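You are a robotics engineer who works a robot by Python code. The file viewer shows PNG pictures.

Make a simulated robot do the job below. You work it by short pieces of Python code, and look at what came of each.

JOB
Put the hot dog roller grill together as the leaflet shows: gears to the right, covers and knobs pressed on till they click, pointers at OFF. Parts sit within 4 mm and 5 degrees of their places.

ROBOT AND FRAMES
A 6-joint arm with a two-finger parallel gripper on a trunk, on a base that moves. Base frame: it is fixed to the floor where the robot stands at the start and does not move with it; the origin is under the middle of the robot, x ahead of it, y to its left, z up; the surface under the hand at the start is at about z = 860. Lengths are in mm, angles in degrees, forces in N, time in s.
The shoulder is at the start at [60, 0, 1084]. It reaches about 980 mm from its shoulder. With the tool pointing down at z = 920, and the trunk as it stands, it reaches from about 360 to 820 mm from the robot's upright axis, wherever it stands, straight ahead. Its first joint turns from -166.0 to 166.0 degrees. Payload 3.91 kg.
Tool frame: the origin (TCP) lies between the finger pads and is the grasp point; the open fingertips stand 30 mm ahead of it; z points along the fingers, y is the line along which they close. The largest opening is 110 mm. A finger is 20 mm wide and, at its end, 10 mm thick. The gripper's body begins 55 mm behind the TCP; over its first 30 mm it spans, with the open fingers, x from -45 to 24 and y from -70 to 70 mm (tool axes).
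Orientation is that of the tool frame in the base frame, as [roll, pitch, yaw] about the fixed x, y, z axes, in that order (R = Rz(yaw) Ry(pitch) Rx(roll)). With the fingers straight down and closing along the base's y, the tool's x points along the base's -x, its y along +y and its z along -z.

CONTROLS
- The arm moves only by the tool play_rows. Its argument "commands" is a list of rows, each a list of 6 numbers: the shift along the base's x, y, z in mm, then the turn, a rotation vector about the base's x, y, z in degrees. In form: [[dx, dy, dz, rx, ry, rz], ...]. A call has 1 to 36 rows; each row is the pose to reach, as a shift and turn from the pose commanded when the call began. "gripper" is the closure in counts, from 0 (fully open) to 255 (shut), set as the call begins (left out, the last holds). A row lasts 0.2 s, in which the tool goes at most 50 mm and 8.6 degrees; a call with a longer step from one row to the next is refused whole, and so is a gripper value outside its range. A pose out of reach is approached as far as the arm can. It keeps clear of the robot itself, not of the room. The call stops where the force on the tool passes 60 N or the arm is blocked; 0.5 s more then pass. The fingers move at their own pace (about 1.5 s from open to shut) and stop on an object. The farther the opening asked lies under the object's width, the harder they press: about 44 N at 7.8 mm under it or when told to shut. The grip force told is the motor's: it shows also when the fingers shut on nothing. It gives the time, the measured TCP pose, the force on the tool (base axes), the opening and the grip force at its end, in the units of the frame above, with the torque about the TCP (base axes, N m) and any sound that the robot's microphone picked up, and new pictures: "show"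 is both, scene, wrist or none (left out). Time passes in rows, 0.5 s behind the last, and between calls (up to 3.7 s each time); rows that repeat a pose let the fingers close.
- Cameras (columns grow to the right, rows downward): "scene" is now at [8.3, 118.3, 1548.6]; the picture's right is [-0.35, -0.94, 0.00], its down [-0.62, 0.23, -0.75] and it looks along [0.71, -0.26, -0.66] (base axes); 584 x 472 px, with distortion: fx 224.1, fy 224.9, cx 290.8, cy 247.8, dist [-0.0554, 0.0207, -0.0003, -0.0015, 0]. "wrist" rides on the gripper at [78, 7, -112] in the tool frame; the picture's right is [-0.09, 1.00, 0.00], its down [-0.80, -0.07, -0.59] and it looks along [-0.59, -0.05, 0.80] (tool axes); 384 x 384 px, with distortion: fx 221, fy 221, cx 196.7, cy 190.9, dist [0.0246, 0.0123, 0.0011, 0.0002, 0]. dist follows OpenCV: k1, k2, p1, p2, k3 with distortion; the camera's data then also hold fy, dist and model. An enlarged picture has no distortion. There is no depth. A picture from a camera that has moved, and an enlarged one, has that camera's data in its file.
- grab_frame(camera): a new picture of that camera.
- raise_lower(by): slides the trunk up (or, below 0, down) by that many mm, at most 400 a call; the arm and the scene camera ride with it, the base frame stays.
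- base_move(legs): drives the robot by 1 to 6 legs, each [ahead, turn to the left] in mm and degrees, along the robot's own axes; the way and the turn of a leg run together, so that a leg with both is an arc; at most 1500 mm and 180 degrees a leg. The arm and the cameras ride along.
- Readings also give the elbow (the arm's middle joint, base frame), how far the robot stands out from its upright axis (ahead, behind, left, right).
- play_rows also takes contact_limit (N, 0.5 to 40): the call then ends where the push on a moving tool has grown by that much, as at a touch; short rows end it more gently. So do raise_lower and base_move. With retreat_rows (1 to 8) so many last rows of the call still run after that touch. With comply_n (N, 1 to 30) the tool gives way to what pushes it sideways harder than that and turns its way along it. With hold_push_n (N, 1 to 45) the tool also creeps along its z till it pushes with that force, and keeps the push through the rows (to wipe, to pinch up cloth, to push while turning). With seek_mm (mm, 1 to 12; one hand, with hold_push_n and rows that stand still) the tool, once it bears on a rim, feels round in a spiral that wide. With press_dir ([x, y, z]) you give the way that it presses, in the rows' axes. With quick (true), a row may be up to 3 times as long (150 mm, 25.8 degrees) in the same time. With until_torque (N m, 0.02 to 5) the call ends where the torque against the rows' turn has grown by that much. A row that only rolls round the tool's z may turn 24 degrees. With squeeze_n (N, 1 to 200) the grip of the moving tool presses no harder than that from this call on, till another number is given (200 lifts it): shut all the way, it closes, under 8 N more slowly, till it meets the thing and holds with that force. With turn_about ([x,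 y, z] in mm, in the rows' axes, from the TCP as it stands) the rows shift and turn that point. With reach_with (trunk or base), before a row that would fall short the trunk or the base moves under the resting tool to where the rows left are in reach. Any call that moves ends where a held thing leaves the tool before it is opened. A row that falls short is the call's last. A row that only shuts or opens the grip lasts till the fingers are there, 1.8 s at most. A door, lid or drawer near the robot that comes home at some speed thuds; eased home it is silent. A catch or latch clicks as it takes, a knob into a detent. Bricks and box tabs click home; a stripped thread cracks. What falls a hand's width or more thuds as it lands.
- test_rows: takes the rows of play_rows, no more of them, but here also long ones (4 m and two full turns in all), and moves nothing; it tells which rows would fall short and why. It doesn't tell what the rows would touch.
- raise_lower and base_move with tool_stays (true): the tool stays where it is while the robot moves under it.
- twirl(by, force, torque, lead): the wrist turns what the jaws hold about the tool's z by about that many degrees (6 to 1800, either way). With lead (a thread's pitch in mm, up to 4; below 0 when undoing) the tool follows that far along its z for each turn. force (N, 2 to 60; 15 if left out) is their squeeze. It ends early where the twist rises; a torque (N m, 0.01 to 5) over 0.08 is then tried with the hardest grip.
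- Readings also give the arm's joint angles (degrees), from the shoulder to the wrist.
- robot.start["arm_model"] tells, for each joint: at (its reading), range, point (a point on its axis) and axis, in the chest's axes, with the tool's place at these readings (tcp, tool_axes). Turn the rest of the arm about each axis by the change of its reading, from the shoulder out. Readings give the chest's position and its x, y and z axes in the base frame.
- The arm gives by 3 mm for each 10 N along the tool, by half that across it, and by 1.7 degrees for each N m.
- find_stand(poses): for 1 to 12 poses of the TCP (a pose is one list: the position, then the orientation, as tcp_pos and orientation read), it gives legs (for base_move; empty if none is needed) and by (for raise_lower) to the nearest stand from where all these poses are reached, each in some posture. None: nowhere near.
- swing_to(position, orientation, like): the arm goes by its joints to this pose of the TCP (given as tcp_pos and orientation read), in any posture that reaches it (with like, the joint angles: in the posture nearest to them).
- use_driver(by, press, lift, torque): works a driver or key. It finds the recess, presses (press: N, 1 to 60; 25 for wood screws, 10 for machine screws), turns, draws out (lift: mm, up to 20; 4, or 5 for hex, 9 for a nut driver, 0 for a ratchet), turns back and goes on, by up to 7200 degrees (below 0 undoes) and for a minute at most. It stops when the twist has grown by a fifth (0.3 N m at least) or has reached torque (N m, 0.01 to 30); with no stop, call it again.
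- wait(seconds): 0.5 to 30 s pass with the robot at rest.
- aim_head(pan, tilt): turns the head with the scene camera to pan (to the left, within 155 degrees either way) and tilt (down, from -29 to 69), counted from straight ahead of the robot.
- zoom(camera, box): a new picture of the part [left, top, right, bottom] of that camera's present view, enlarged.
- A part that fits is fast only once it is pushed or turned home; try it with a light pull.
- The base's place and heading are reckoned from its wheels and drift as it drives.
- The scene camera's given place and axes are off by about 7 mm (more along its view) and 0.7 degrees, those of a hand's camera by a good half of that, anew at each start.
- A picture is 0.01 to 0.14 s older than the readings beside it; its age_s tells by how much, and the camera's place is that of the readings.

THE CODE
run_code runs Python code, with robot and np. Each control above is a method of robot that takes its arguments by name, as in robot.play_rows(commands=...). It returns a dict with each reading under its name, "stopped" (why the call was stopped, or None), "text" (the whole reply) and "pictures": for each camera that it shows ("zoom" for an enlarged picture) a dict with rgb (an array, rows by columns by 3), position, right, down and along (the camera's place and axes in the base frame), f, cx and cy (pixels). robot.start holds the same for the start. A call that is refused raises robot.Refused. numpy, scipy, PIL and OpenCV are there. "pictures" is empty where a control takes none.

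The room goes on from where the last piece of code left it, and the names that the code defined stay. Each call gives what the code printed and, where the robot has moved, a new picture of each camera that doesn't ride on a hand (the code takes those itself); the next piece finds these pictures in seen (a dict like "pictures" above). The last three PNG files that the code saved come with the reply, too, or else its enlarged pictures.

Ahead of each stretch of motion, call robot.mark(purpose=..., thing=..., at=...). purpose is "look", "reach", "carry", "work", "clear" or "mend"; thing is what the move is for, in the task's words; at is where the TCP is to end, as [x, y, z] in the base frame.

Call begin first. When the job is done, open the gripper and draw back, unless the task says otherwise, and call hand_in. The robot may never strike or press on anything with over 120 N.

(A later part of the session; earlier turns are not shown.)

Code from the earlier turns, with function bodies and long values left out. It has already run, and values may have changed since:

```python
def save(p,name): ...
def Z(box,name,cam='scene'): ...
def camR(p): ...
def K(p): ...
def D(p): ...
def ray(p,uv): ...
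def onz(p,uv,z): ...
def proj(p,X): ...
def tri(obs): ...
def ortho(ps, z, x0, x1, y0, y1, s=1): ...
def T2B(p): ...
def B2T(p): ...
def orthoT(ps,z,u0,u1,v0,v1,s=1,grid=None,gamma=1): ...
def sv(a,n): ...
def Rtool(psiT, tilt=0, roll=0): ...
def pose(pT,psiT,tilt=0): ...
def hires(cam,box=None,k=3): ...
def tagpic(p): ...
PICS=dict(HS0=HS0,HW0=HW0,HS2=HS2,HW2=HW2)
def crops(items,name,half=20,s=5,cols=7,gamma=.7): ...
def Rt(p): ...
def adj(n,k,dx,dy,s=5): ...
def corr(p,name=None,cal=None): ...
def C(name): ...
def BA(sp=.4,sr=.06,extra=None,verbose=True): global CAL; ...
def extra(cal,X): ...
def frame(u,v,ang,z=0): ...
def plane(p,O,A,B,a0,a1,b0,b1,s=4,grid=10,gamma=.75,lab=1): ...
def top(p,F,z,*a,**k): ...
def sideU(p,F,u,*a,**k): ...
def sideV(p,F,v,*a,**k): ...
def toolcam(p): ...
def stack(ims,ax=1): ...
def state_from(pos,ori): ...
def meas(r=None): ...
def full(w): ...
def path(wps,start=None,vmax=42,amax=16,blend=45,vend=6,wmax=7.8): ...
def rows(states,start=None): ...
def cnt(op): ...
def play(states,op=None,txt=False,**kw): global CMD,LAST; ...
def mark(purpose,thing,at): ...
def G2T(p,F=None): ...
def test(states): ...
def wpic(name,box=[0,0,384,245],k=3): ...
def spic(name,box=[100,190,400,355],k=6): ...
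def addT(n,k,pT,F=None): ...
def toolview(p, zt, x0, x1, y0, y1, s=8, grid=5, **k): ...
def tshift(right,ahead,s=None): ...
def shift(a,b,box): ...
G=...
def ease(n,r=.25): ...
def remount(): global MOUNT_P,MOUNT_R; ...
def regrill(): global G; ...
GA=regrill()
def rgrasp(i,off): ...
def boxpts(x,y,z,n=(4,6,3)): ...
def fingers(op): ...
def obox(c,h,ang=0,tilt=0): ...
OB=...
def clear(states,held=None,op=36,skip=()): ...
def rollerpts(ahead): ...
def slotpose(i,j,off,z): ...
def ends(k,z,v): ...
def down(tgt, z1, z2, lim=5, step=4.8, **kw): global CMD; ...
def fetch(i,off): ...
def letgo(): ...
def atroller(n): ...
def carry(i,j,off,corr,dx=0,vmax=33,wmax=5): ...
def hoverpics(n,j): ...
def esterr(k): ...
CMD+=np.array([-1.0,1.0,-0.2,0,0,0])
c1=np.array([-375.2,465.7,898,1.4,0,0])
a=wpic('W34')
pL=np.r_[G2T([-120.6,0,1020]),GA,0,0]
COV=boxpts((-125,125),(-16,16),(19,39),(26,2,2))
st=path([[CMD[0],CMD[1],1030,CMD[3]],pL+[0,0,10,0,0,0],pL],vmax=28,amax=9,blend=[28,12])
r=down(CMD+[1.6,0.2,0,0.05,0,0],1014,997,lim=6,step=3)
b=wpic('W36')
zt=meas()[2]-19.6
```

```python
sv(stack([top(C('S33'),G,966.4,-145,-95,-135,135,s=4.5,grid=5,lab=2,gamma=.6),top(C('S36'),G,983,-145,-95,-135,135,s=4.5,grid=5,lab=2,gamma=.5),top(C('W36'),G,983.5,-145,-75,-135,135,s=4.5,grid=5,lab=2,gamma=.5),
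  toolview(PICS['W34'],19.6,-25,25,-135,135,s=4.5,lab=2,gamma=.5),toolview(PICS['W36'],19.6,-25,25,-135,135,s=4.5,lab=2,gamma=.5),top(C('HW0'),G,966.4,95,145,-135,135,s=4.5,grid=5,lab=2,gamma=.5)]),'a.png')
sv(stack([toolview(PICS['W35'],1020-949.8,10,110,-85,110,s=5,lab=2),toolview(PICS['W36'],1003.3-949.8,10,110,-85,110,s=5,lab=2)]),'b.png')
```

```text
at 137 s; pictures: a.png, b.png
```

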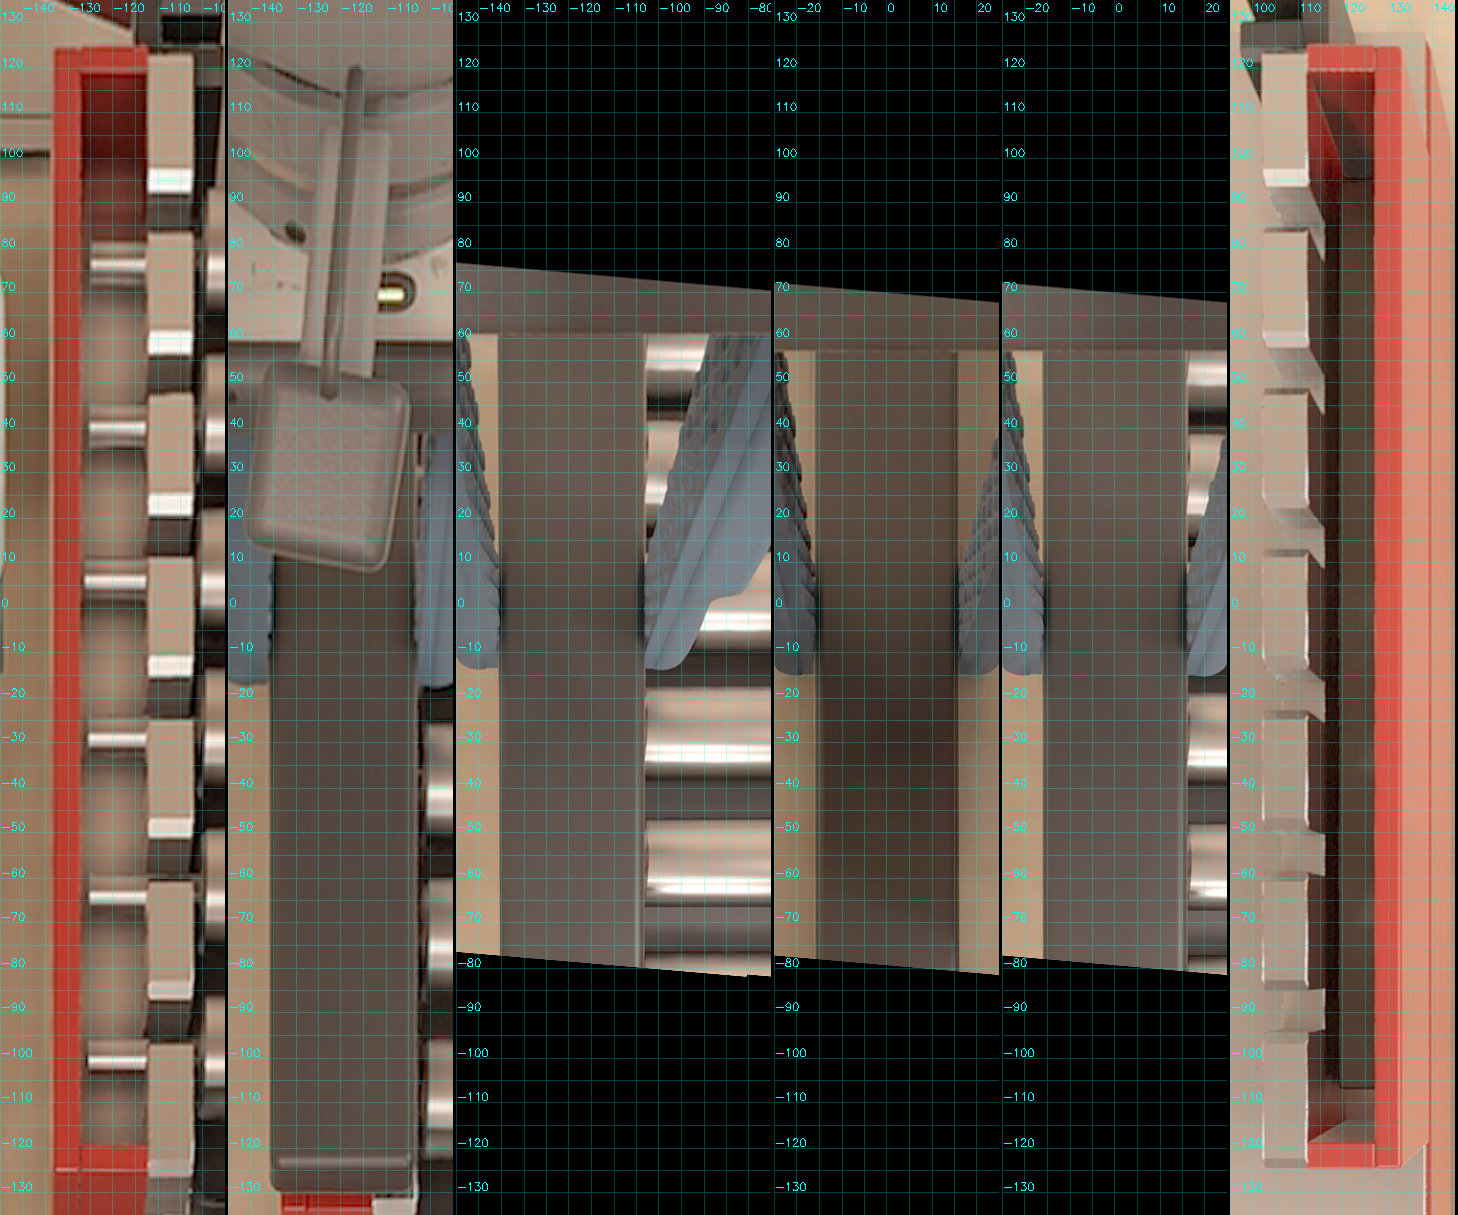

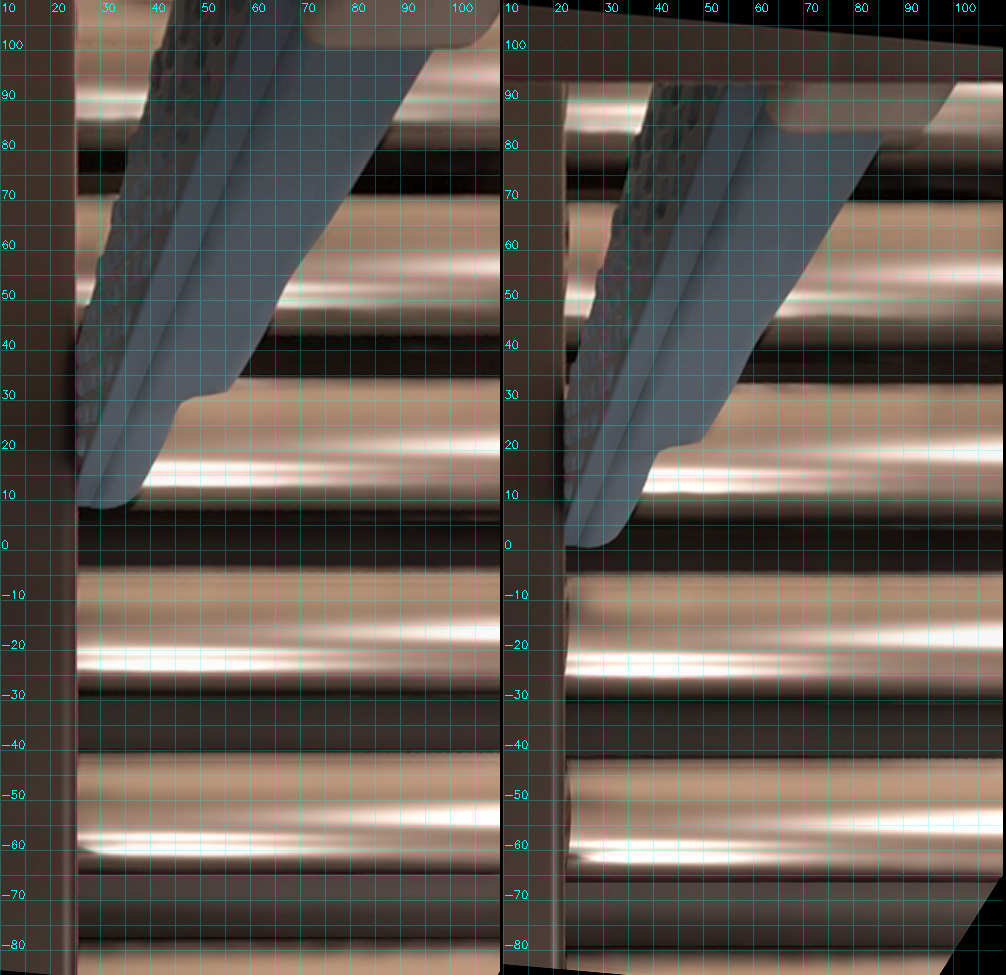

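```python
CMD[2]=1003
t=CMD+[-0.5,-1.1,0,0.3,0,0]
st=[t+[0,0,0.5,0,0,0],t+[0,0,-0.5,0,0,0],t+[0,0,-1.7,0,0,0],t+[0,0,-3,0,0,0]]
r=play(st)
spic('S37',[240,215,340,330]);b=wpic('W37',k=2);print(esterr('W37'))
zt=meas()[2]-19.6
sv(stack([top(C('S37'),G,zt,-145,-95,-150,0,s=5,grid=5,lab=2,gamma=.5),sideV(C('S37'),G,-124.5,-145,-95,940,1000,s=8,grid=5,lab=2,gamma=.5)]),'a.png')
```

```text
n 4 t 137.8 at [-297.11  498.86  999.6     1.4    -0.3     0.3 ] err [ 0.76 -0.99 -0.4  -0.32 -0.3   0.3 ] F [ 1.2 -0.9  3.6] T [-0.06  0.12  0.04] open 31.9 44.1 q [111.8, 12.3, 0.0, 128.2, 0.0, 39.8, -23.0] stop None
  > joints allow a turn about the tool's z of: [190.0, -150.0]
  > heard: snap
mount [  78.49    8.23 -111.85] [-27.46 -30.34  91.49]
[ 0.3  -1.01 -0.14 -0.34 -0.28  0.19]
at 138 s; pictures: scene, a.png
```

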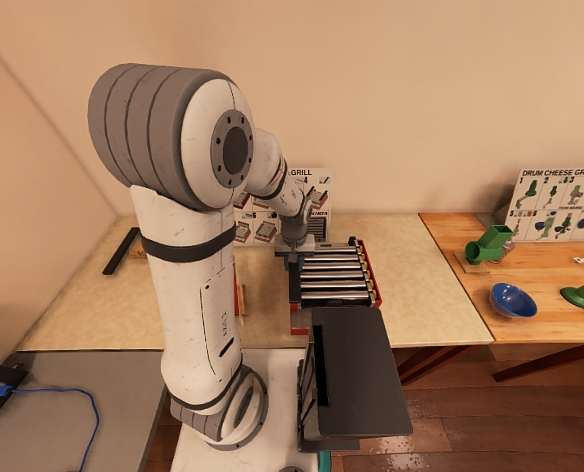

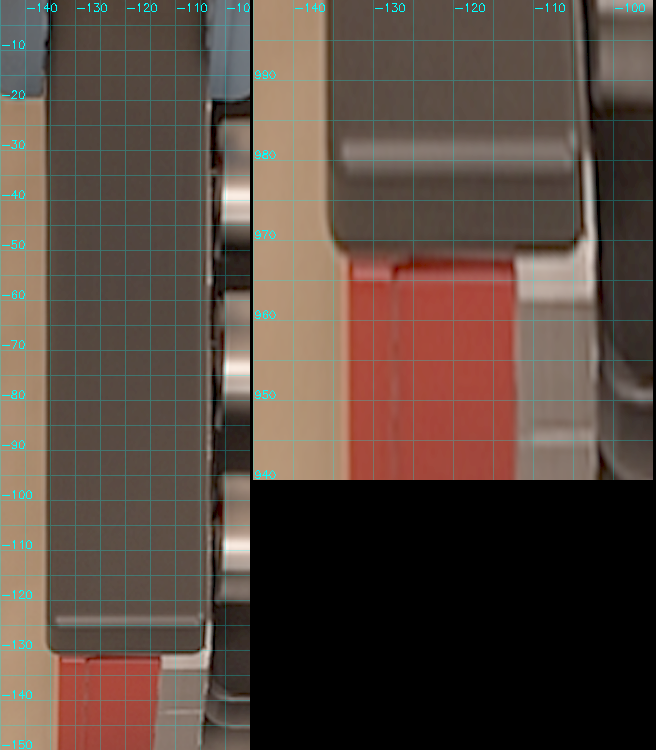

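```python
mark('work','cover',CMD)
r=play([CMD+[0.2,-0.2,1.3,-0.1,0,0],CMD+[0.3,-0.3,2.5,-0.2,0,0]])
```

```text
n 2 t 138.3 at [-297.05  498.94  999.6     1.4    -0.3     0.3 ] err [ 0.52 -0.61 -2.9  -0.12 -0.3   0.3 ] F [ 1.03 -2.28 -2.  ] T [-0.11  0.12 -0.01] open 31.9 44.3 q [111.8, 12.3, 0.0, 128.2, 0.1, 39.9, -23.0] stop None
  > joints allow a turn about the tool's z of: [190.0, -150.0]
at 138 s; pictures: scene
```

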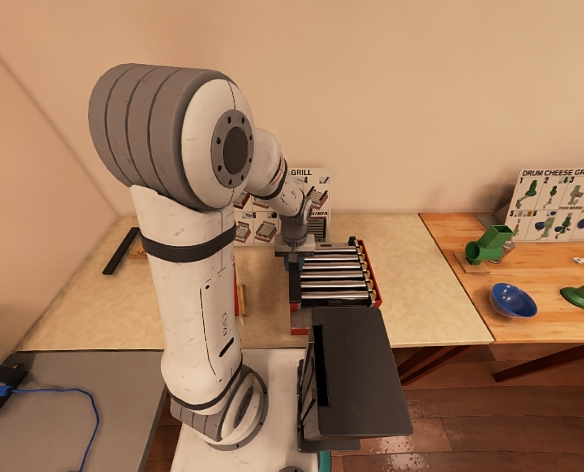

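```python
r=play([CMD+[0,0,1.3,0,0,0]])
assert r['ft_force'][2]<-3
CMD+=np.array([0.3,-0.5,-1.8,0,0,0])
mark('clear','cover',CMD+[0,0,40,0,0,0])
r=play([CMD],op=46)
c2=np.array([-994,662,898,1.5,0,0]);c2=c2+tshift(0,-12,c2)
mark('reach','cover',c2)
OB['grill']=obox([-178.4,503.6,920],[137,126,60.5],1.37)
st=path([[CMD[0],CMD[1],1045,CMD[3]],[-560,570,1045,1.5],[c2[0],c2[1],980,1.5]],blend=[25,120])
clear(st,None,46,skip=('grill',));test(st)
r=play(st)
b=wpic('W38');print(esterr('W38'),r['chest position']);sv(stack([toolview(b,meas()[2]-878.4,-50,50,-90,150,s=4.5,gamma=.55,lab=2),spic('S38',[270,215,400,320])['rgb']]),'a.png')
```

```text
n 1 t 138.7 at [-297.05  498.94  999.6     1.4    -0.3     0.3 ] err [ 0.52 -0.61 -4.2  -0.12 -0.3   0.3 ] F [ 0.42  0.56 -8.9 ] T [-0.1   0.14  0.  ] open 31.9 43.9 q [111.8, 12.2, 0.0, 128.3, 0.1, 39.8, -23.1] stop None
  > joints allow a turn about the tool's z of: [190.0, -150.0]
n 1 t 140.2 at [-296.85  499.04  999.5     1.4    -0.3     0.3 ] err [ 0.42 -0.01 -2.5  -0.12 -0.3   0.3 ] F [-0.52 -0.86  0.7 ] T [ 0.    0.04 -0.02] open 45.9 0.0 q [111.9, 12.4, 0.0, 128.2, 0.1, 39.8, -23.1] stop None
  > mean force: [-0.26, 0.76, -0.07]
  > joints allow a turn about the tool's z of: [190.0, -150.0]
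rows 21 clearance {'leaflet': 153, 'guard': 32, 'column': 149, 'wall': 194, 'wallL': 59}
every row is in reach
n 21 t 144.8 at [-994.07  649.54  980.      1.4    -0.     -0.1 ] err [-0.38 -0.47  0.   -0.1  -0.   -0.1 ] F [ 0.44 -0.58 -0.1 ] T [-0.03 -0.03 -0.01] open 45.9 0.0 q [42.7, 66.1, 0.0, 33.7, -0.1, 80.2, 46.1] stop None
  > joints allow a turn about the tool's z of: [120.0, -210.0]
mount [  80.26    6.89 -111.81] [-27.64 -30.18  91.51]
[-0.39 -1.33  0.24 -0.1   0.03 -0.11] [388.3, 116.4, 1084.1]
at 145 s; pictures: scene, a.png
```

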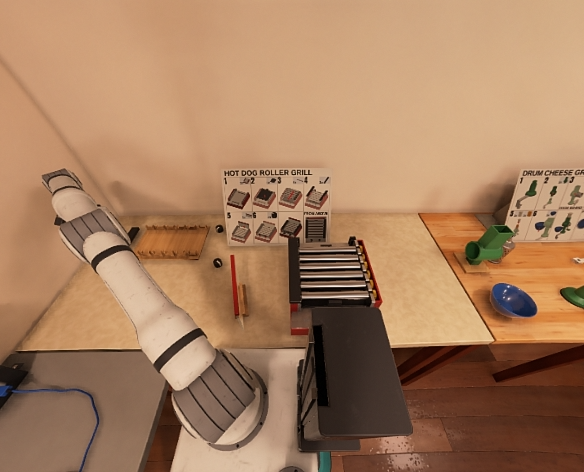

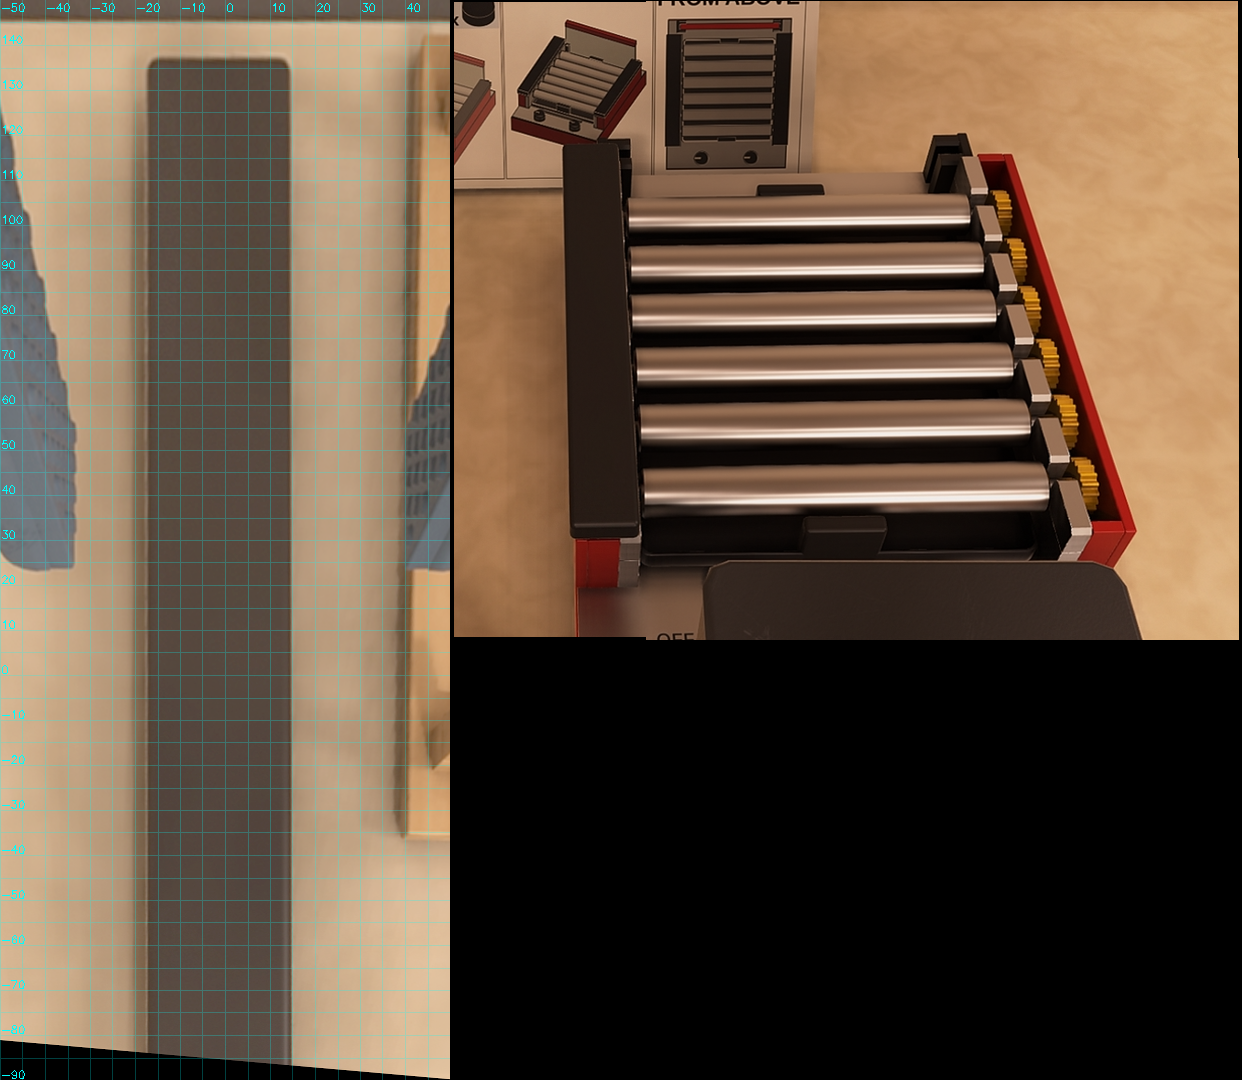

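```python
r=play(path([c2+tshift(-1.3,0,c2)],amax=10,vend=4));assert not r['stopped']
r=play([CMD],op=0);assert 29<r['opening']<33
a=wpic('W39',k=2);print(esterr('W39'))
pR=np.r_[G2T([122,-13.6,1018]),GA,0,0]
mark('carry','cover',[pR[0],pR[1],1000])
COV2=COV+[-13,0,0]
st=path([CMD+[0,0,45,0,0,0],[-860,570,1025,1.4],[-620,510,1040,1.4],pR+[0,0,20,0,0,0],pR],vmax=38,amax=10,blend=[25,90,90,22])
clear(st,COV2,31);clear(st[:-4],COV2,31)
r=play(st)
b=wpic('W40');print(esterr('W40'));spic('S40',[300,210,400,320])
sv(stack([top(C('S40'),G,998.4,85,150,-150,150,s=4,grid=5,lab=2,gamma=.5),top(C('S40'),G,966.4,85,150,-150,150,s=4,grid=5,lab=2,gamma=.5),top(C('S38'),G,980,-150,-85,-150,150,s=4,grid=5,lab=2,gamma=.5),toolview(b,1018-949.8,-70,40,-90,110,s=6,lab=2)]),'a.png');save(b,'b.png')
```

```text
n 6 t 146.5 at [-994.85  650.    899.1     1.4    -0.     -0.1 ] err [ 0.14  0.03  1.1  -0.1  -0.   -0.1 ] F [ 0.62 -0.84  0.  ] T [-0.05 -0.01 -0.02] open 45.9 0.0 q [42.7, 70.8, 0.0, 36.7, -0.1, 72.5, 46.2] stop None
  > joints allow a turn about the tool's z of: [120.0, -210.0]
n 1 t 147.4 at [-994.21  650.02  899.1     1.4    -0.1    -0.1 ] err [ 0.78  0.05  1.1  -0.1  -0.1  -0.1 ] F [0.02 0.36 1.1 ] T [ 0.01  0.   -0.01] open 31.7 43.7 q [42.7, 70.7, 0.0, 36.9, -0.1, 72.4, 46.1] stop None
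  > mean force: [-0.04, -0.17, -0.13]
  > joints allow a turn about the tool's z of: [120.0, -210.0]
mount [  78.37    9.2  -111.58] [-27.73 -30.29  91.47]
[-0.4   0.22  1.32 -0.09 -0.01 -0.12]
rows 32 clearance {'leaflet': 100, 'guard': 19, 'grill': -2, 'column': 134, 'wall': 107, 'wallL': 58}
rows 28 clearance {'leaflet': 100, 'guard': 19, 'grill': 19, 'column': 134, 'wall': 107, 'wallL': 58}
n 32 t 154.2 at [ -57.52  493.11 1019.5     1.4    -0.1    -0.1 ] err [-1.41  0.17  1.5   0.03 -0.1  -0.1 ] F [-0.8 -0.4 -0.7] T [-0.02  0.02  0.  ] open 31.7 43.6 q [137.5, 25.8, 0.0, 103.3, 0.0, 50.9, -48.7] stop None
  > joints allow a turn about the tool's z of: [220.0, -120.0]
mount [  79.48    5.22 -111.27] [-27.75 -30.24  91.53]
[-0.62 -0.19  1.54  0.02 -0.02 -0.09]
at 154 s; pictures: scene, a.png, b.png
```

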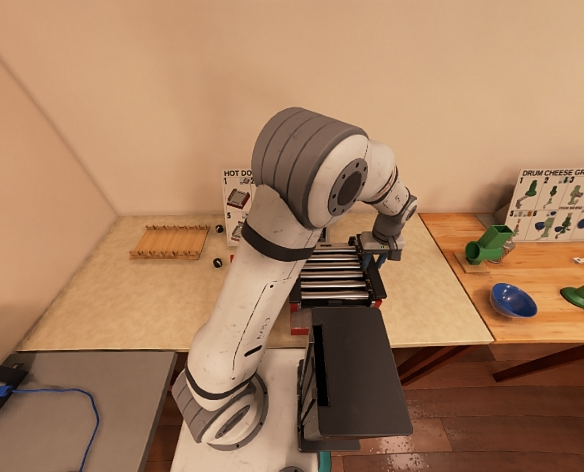

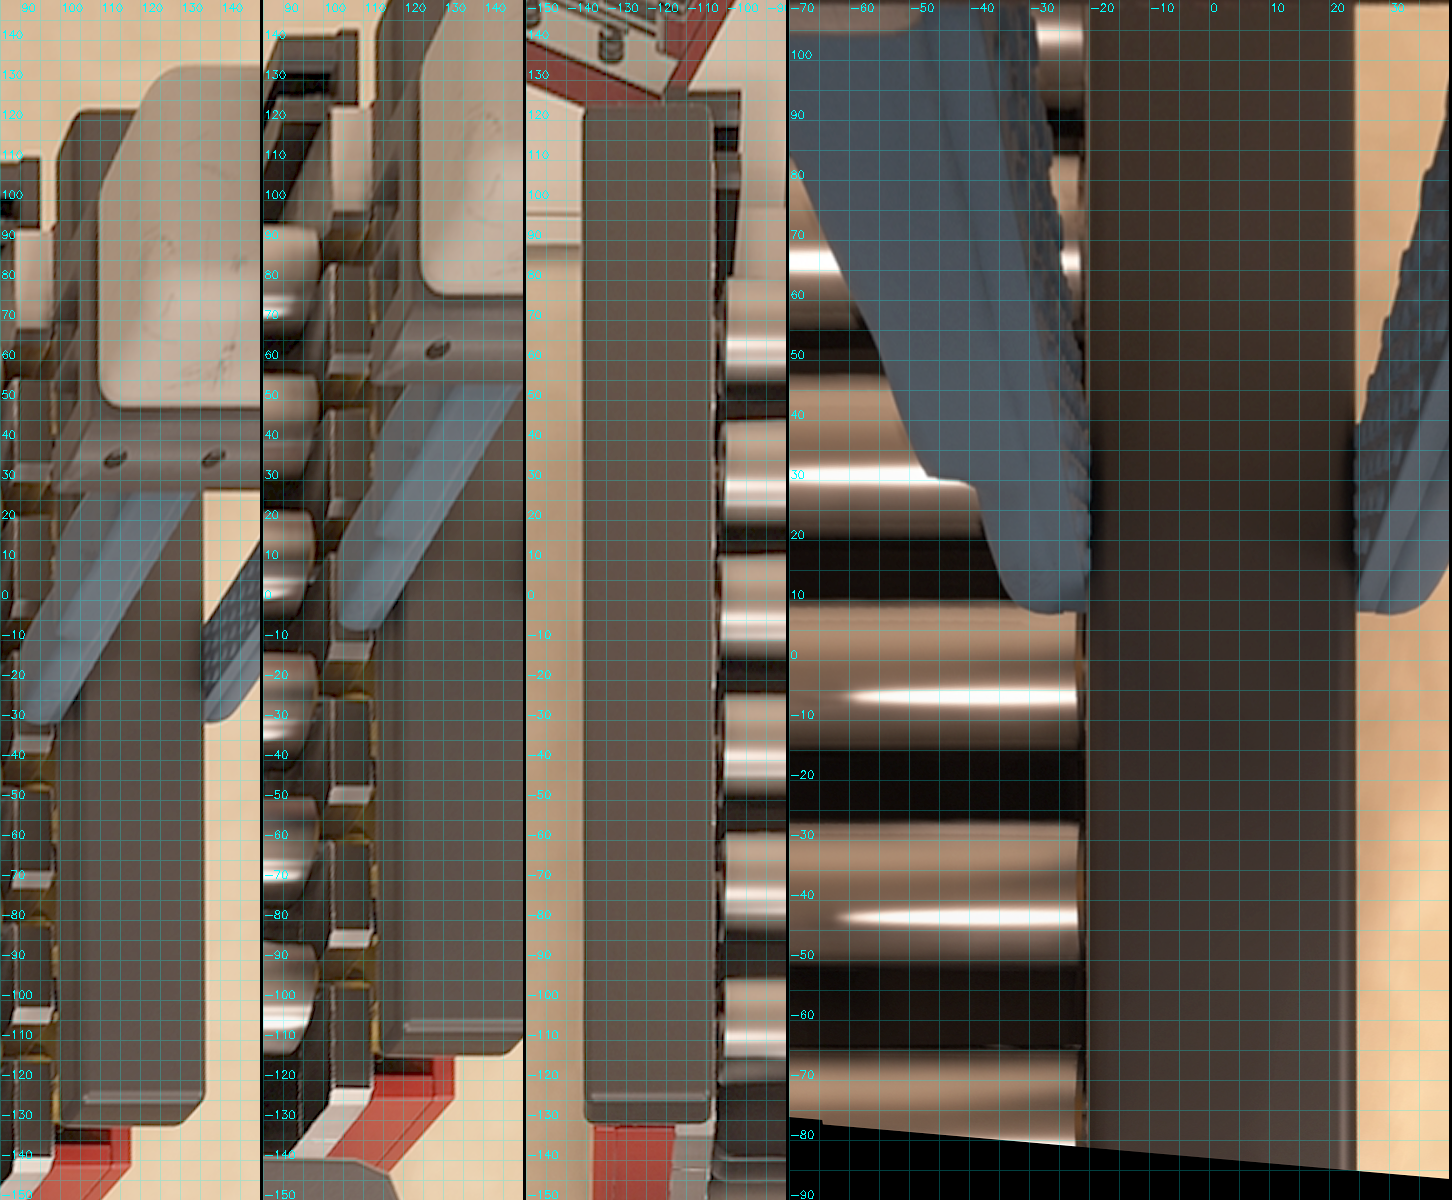

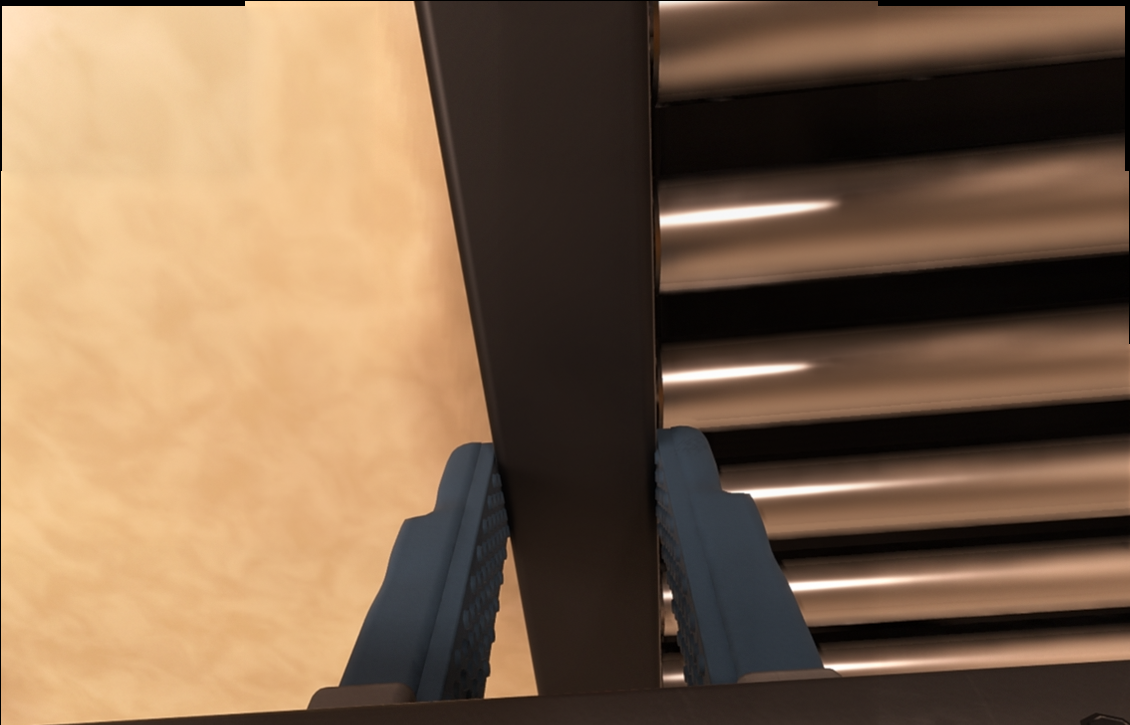

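```python
t=CMD+[-0.2,0.3,0,0,0,0]
st=[]
for z in (1014,1010,1007,1005,1003.3,1001.8,1000.3,999,997.8):
    s=t.copy();s[2]=z;st.append(s)
r=play(st,contact_limit=15)
spic('S41',[300,210,400,320])
sv(stack([top(C('S41'),G,980,85,150,-150,150,s=3,grid=5,lab=2,gamma=.5),sideV(C('S41'),G,-124.5,95,145,940,1000,s=8,grid=5,lab=2,gamma=.5)]),'a.png')
```

```text
n 9 t 156.3 at [ -58.9   492.78 1002.9     1.4     0.1     0.1 ] err [-2.59 -0.47  5.1   0.03  0.1   0.1 ] F [-5.24 -1.81  5.9 ] T [ 0.02  0.04 -0.05] open 31.7 44.3 q [137.5, 27.3, 0.0, 104.1, 0.1, 48.6, -48.7] stop None
  > joints allow a turn about the tool's z of: [220.0, -120.0]
  > heard: snap
at 156 s; pictures: scene, a.png
```

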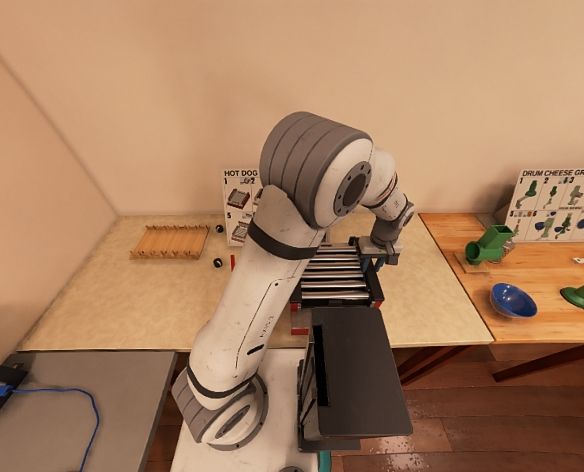

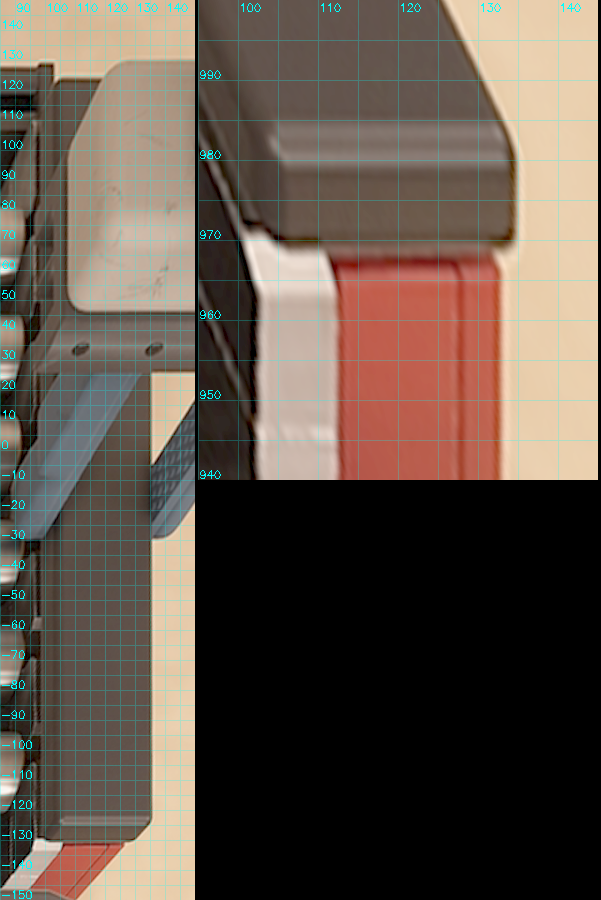

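```python
mark('work','cover',CMD)
r=play([CMD+[-0.6,-0.1,-1.2,0,0,0],CMD+[-1.0,-0.2,-2.5,0,0,0]])
spic('S42',[300,210,400,320]);a=sideV(C('S42'),G,-124.5,95,145,940,1000,s=8,grid=5,lab=2,gamma=.5)
fz=r['ft_force'][2];dz=(fz+5)*0.3
r=play([CMD+[0,0,dz*t,0,0,0] for t in(.4,.8,1)])
spic('S43',[300,210,400,320]);sv(stack([a,sideV(C('S43'),G,-124.5,95,145,940,1000,s=8,grid=5,lab=2,gamma=.5)]),'a.png')
```

```text
n 2 t 156.8 at [ -58.98  492.84 1002.9     1.4     0.1    -0.2 ] err [-1.67 -0.21  7.6   0.03  0.1  -0.2 ] F [-4.7  -1.59 12.8 ] T [-0.1  -0.06 -0.05] open 31.7 44.8 q [137.5, 27.3, 0.0, 104.2, 0.0, 48.4, -48.5] stop None
  > joints allow a turn about the tool's z of: [220.0, -120.0]
n 3 t 157.5 at [ -58.98  492.84 1002.9     1.4     0.1    -0.2 ] err [-1.67 -0.21  2.26  0.03  0.1  -0.2 ] F [-4.5  -1.49 -0.3 ] T [ 0.05 -0.06 -0.03] open 31.7 43.7 q [137.4, 27.1, 0.0, 104.3, -0.1, 48.4, -48.5] stop None
  > joints allow a turn about the tool's z of: [220.0, -120.0]
at 158 s; pictures: scene, a.png
```

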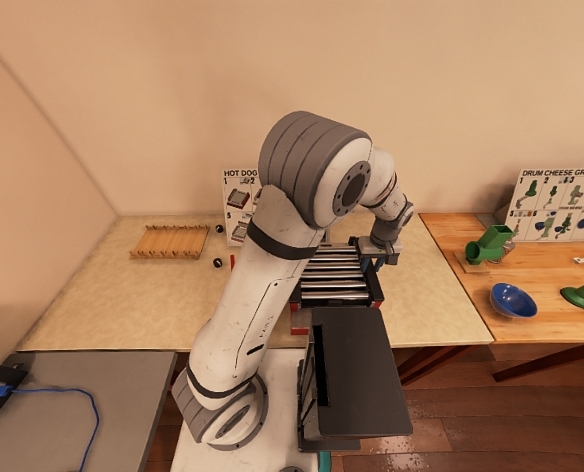

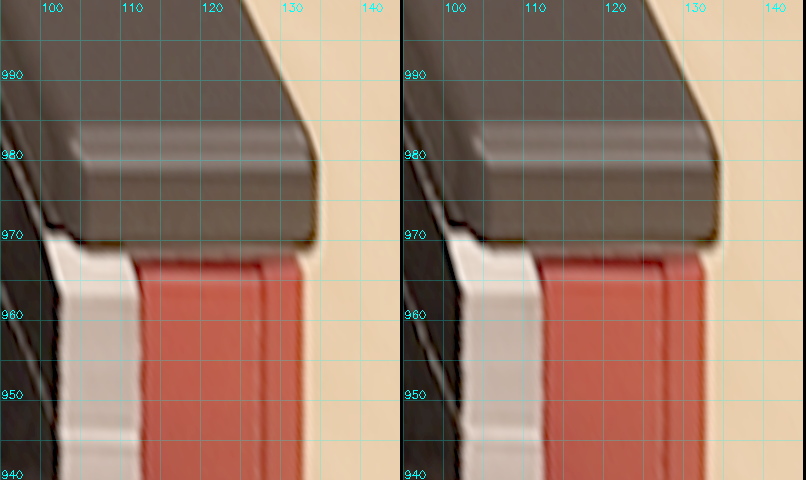

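```python
r=play([CMD+[-0.5,0,2.2,0,0,0]])
GF=frame(-477.07,442.03,13.2)
sv(stack([top(C(k),GF,979.6,-20,20,-120,120,s=4,grid=5,lab=2) for k in('HS2','HS0','W5')]+[sideU(C('HS0'),GF,2.5,-120,120,850,1000,s=4,grid=5,lab=2)]),'a.png')
sv(stack([stack([top(C(k),G,954.5,a,a+40,120,165,s=9,grid=5,lab=1,gamma=.45) for k,a in row]) for row in [[('HW0',-125),('HS2',-125),('HS0',-125)],[('HW0',85),('HS2',85),('W16',85),('W19',85)]]],0),'b.png')
```

```text
n 1 t 157.9 at [ -58.98  492.84 1002.9     1.4     0.1    -0.2 ] err [-1.17 -0.21  0.06  0.03  0.1  -0.2 ] F [-1.66 -0.38 -5.6 ] T [ 0.02 -0.06 -0.04] open 31.7 43.5 q [137.4, 27.0, 0.0, 104.4, -0.1, 48.4, -48.4] stop None
  > joints allow a turn about the tool's z of: [220.0, -120.0]
at 158 s; pictures: scene, a.png, b.png
```

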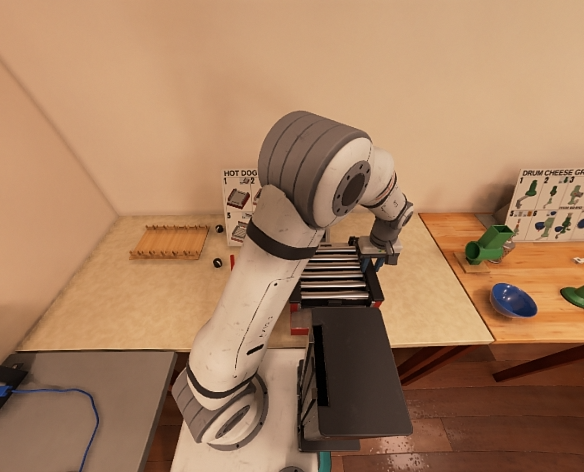

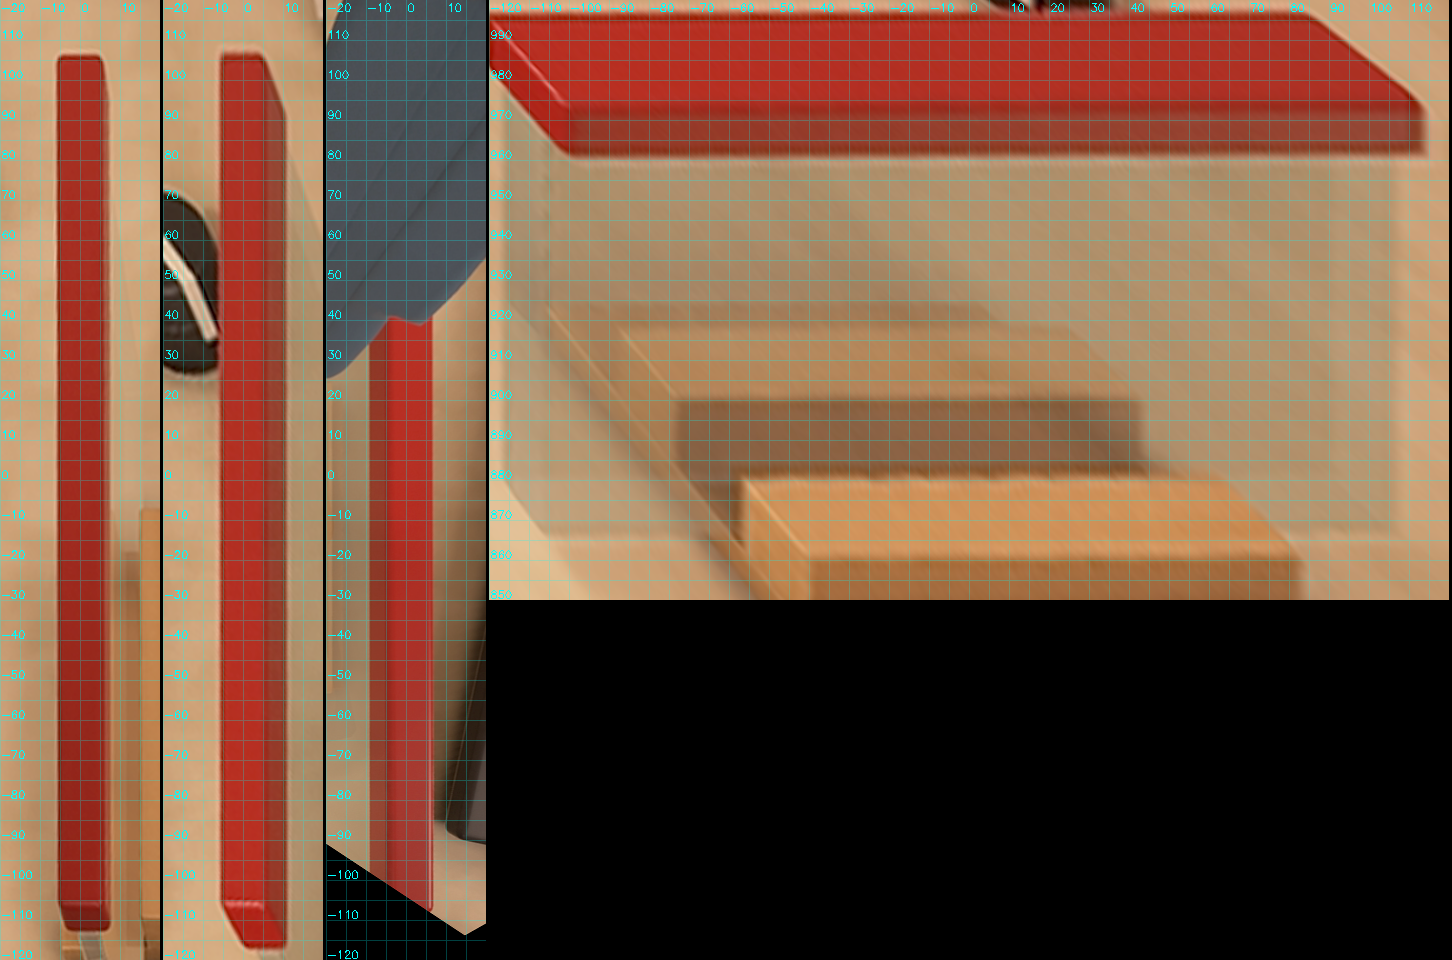

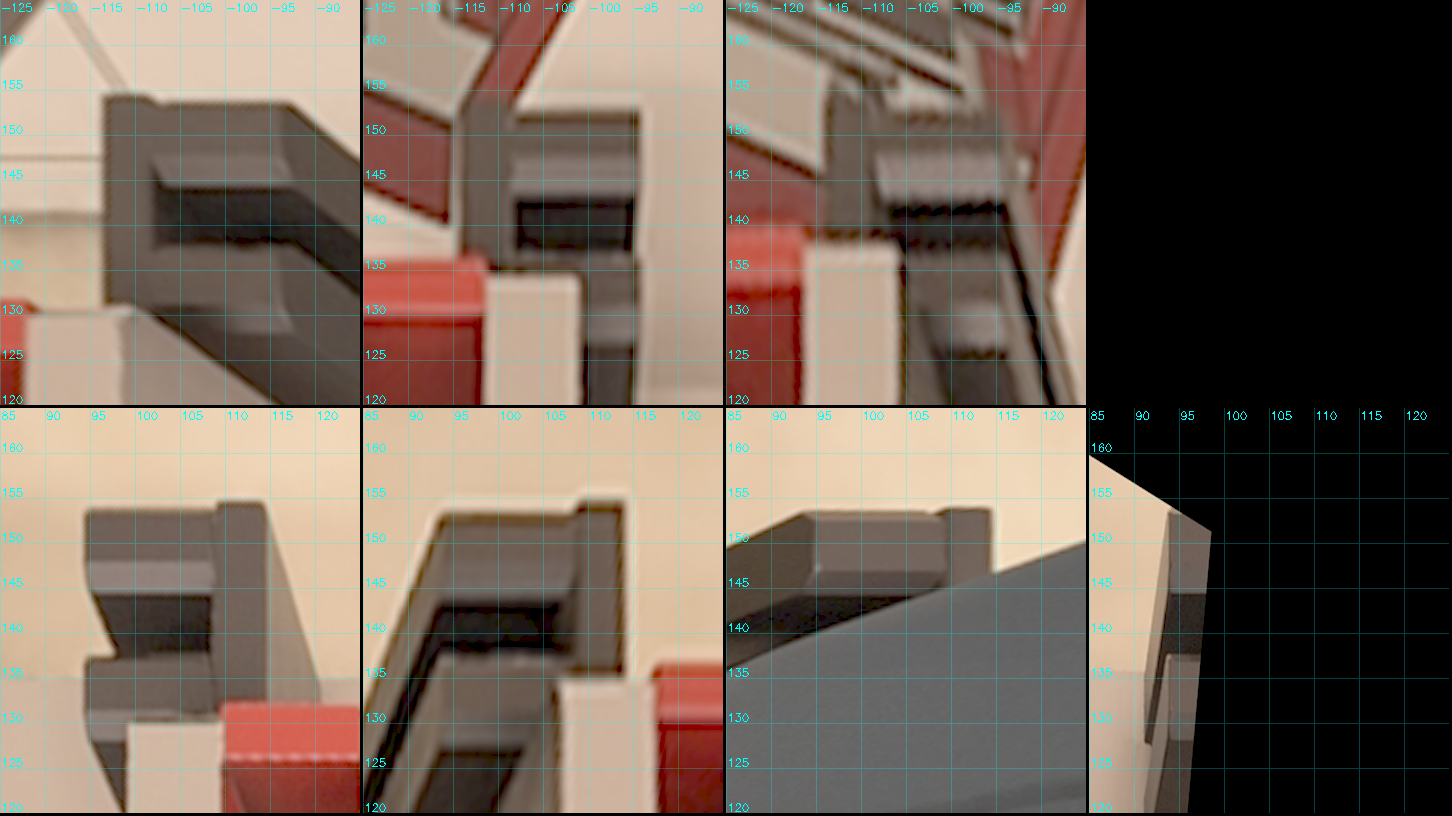

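```python
CMD+=np.array([-0.8,0,1.4,0,0,0])
mark('clear','cover',CMD+[0,0,40,0,0,0])
r=play([CMD],op=40)
g=np.array([-477.1,442.3,988,13.2,0,0])
mark('reach','guard',g)
st=path([[CMD[0],CMD[1],1055,CMD[3]],[g[0],g[1],1055,g[3]],g],blend=[30,35])
clear(st[:-3],None,40);test(st)
r=play(st)
b=wpic('W44');print(esterr('W44'));sv(stack([toolview(b,8.4,-50,50,-90,70,s=6,lab=2),spic('S44',[270,215,400,330])['rgb']]),'a.png')
```

```text
n 1 t 159.3 at [ -58.64  492.95 1002.9     1.4     0.1    -0.2 ] err [-0.03 -0.09 -1.34  0.03  0.1  -0.2 ] F [ 0.72  0.46 -0.3 ] T [ 0.   -0.03  0.01] open 39.8 0.0 q [137.4, 27.1, 0.0, 104.3, -0.1, 48.3, -48.4] stop None
  > mean force: [0.62, 0.53, -1.0]
  > joints allow a turn about the tool's z of: [220.0, -120.0]
rows 13 clearance {'leaflet': 232, 'guard': 31, 'grill': -4, 'column': 114, 'wall': 351, 'wallL': 571}
every row is in reach
n 16 t 163.1 at [-477.81  443.33  988.7    12.8    -0.      0.  ] err [-0.71  1.03  0.7  -0.4  -0.    0.  ] F [ 0.14  0.52 -0.1 ] T [-0.   -0.02 -0.01] open 39.8 0.2 q [83.1, 4.3, 0.0, 142.0, 0.2, 33.7, -6.0] stop None
  > joints allow a turn about the tool's z of: [180.0, -160.0]
mount [  79.53    6.11 -110.  ] [-27.74 -30.    91.53]
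[-0.43  0.53 -0.01 -0.38  0.01  0.08]
at 163 s; pictures: scene, a.png
```

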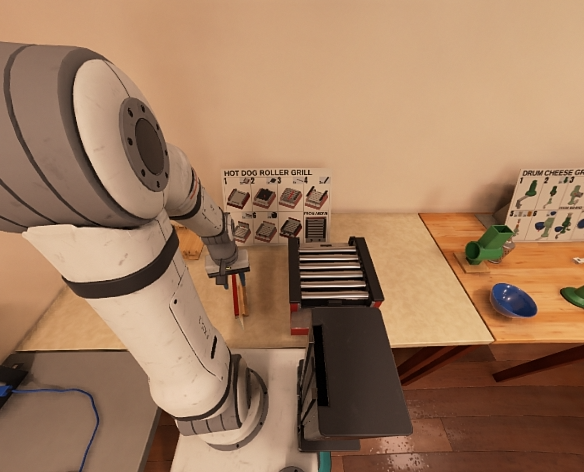

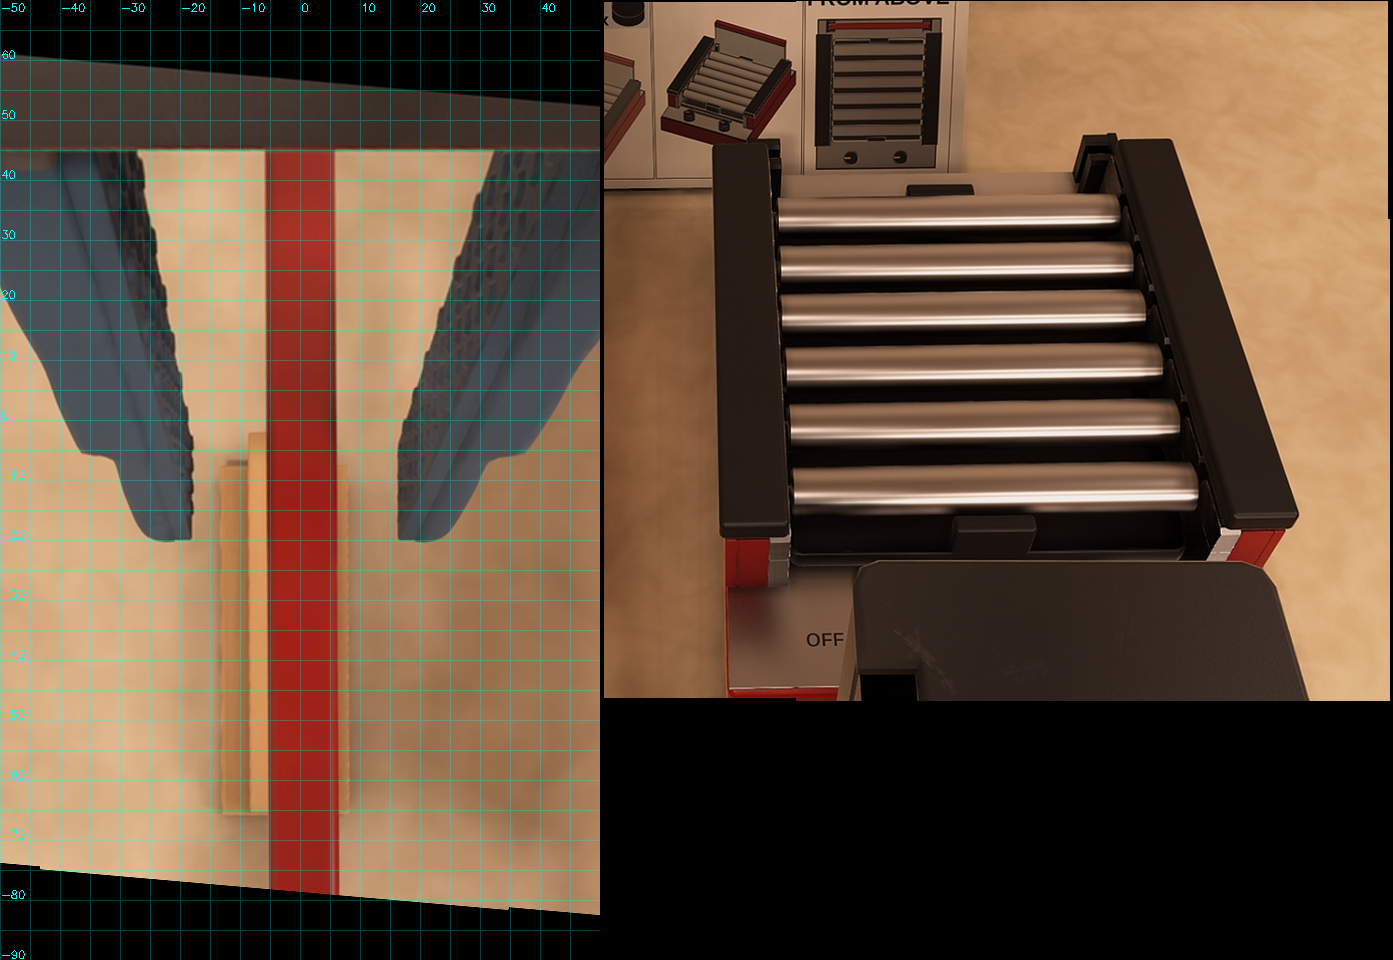

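```python
t=CMD+tshift(0.2,0)+[0,0,0,0.3,0,0]
r=play([t,t,t],op=0);assert 9<r['opening']<13
CMD[3]-=0.25
spic('S45',[200,230,300,335])
GU=boxpts((-106,106),(-5,5),(8,123),(22,2,12))
h=np.r_[G2T([1.0,141.6,1092]),GA-90,0,0]
mark('carry','guard',[h[0],h[1],1041])
st=path([CMD+[0,0,60,0,0,0],[-455,490,1125,-12],h+[-8,0,36,1,0,0],h],vmax=26,amax=7,wmax=4.3,blend=[22,50,28])
assert clear(st[:-4],GU,11,skip=('guard',))>10
clear(st,GU,11,skip=('guard',))
r=play(st)
b=wpic('W46');print(esterr('W46'));spic('S46',[270,170,400,270])
sv(stack([b['rgb'],PICS['S46']['rgb']],0),'a.png')
sv(stack([sideV(C('S46'),G,142,a,a+50,940,1095,s=6,grid=5,lab=2,gamma=.8) for a in(-130,80)]+[toolview(b,1092-954.5,-50,50,-100,135,s=4,lab=2,gamma=.6)]),'b.png')
```

```text
n 3 t 163.8 at [-477.04  442.86  988.1    13.5     0.1     0.1 ] err [-0.13  0.52  0.1   0.    0.1   0.1 ] F [-0.06 -0.08 -0.6 ] T [-0.01  0.04  0.02] open 11.5 25.8 q [83.1, 4.2, 0.0, 142.1, 0.2, 33.6, -6.5] stop None
  > mean force: [0.34, -0.25, -0.07]
  > joints allow a turn about the tool's z of: [180.0, -160.0]
rows 27 clearance {'leaflet': 111, 'grill': 22, 'column': 184, 'wall': 198, 'wallL': 567}
rows 31 clearance {'leaflet': 93, 'grill': 10, 'column': 184, 'wall': 192, 'wallL': 567}
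n 31 t 170.5 at [-180.96  644.85 1090.3   -88.4    -0.1     0.1 ] err [-0.17 -0.36 -1.7   0.23 -0.1   0.1 ] F [ 0.18 -0.26 -1.5 ] T [-0.02  0.02  0.  ] open 11.3 44.3 q [117.4, 27.3, 0.0, 88.4, 0.1, 64.3, 61.3] stop None
  > joints allow a turn about the tool's z of: [110.0, -230.0]
mount [  77.99    6.13 -111.45] [-27.52 -30.13  91.74]
[-0.03 -0.82 -1.73  0.12 -0.14  0.11]
at 170 s; pictures: scene, a.png, b.png
```

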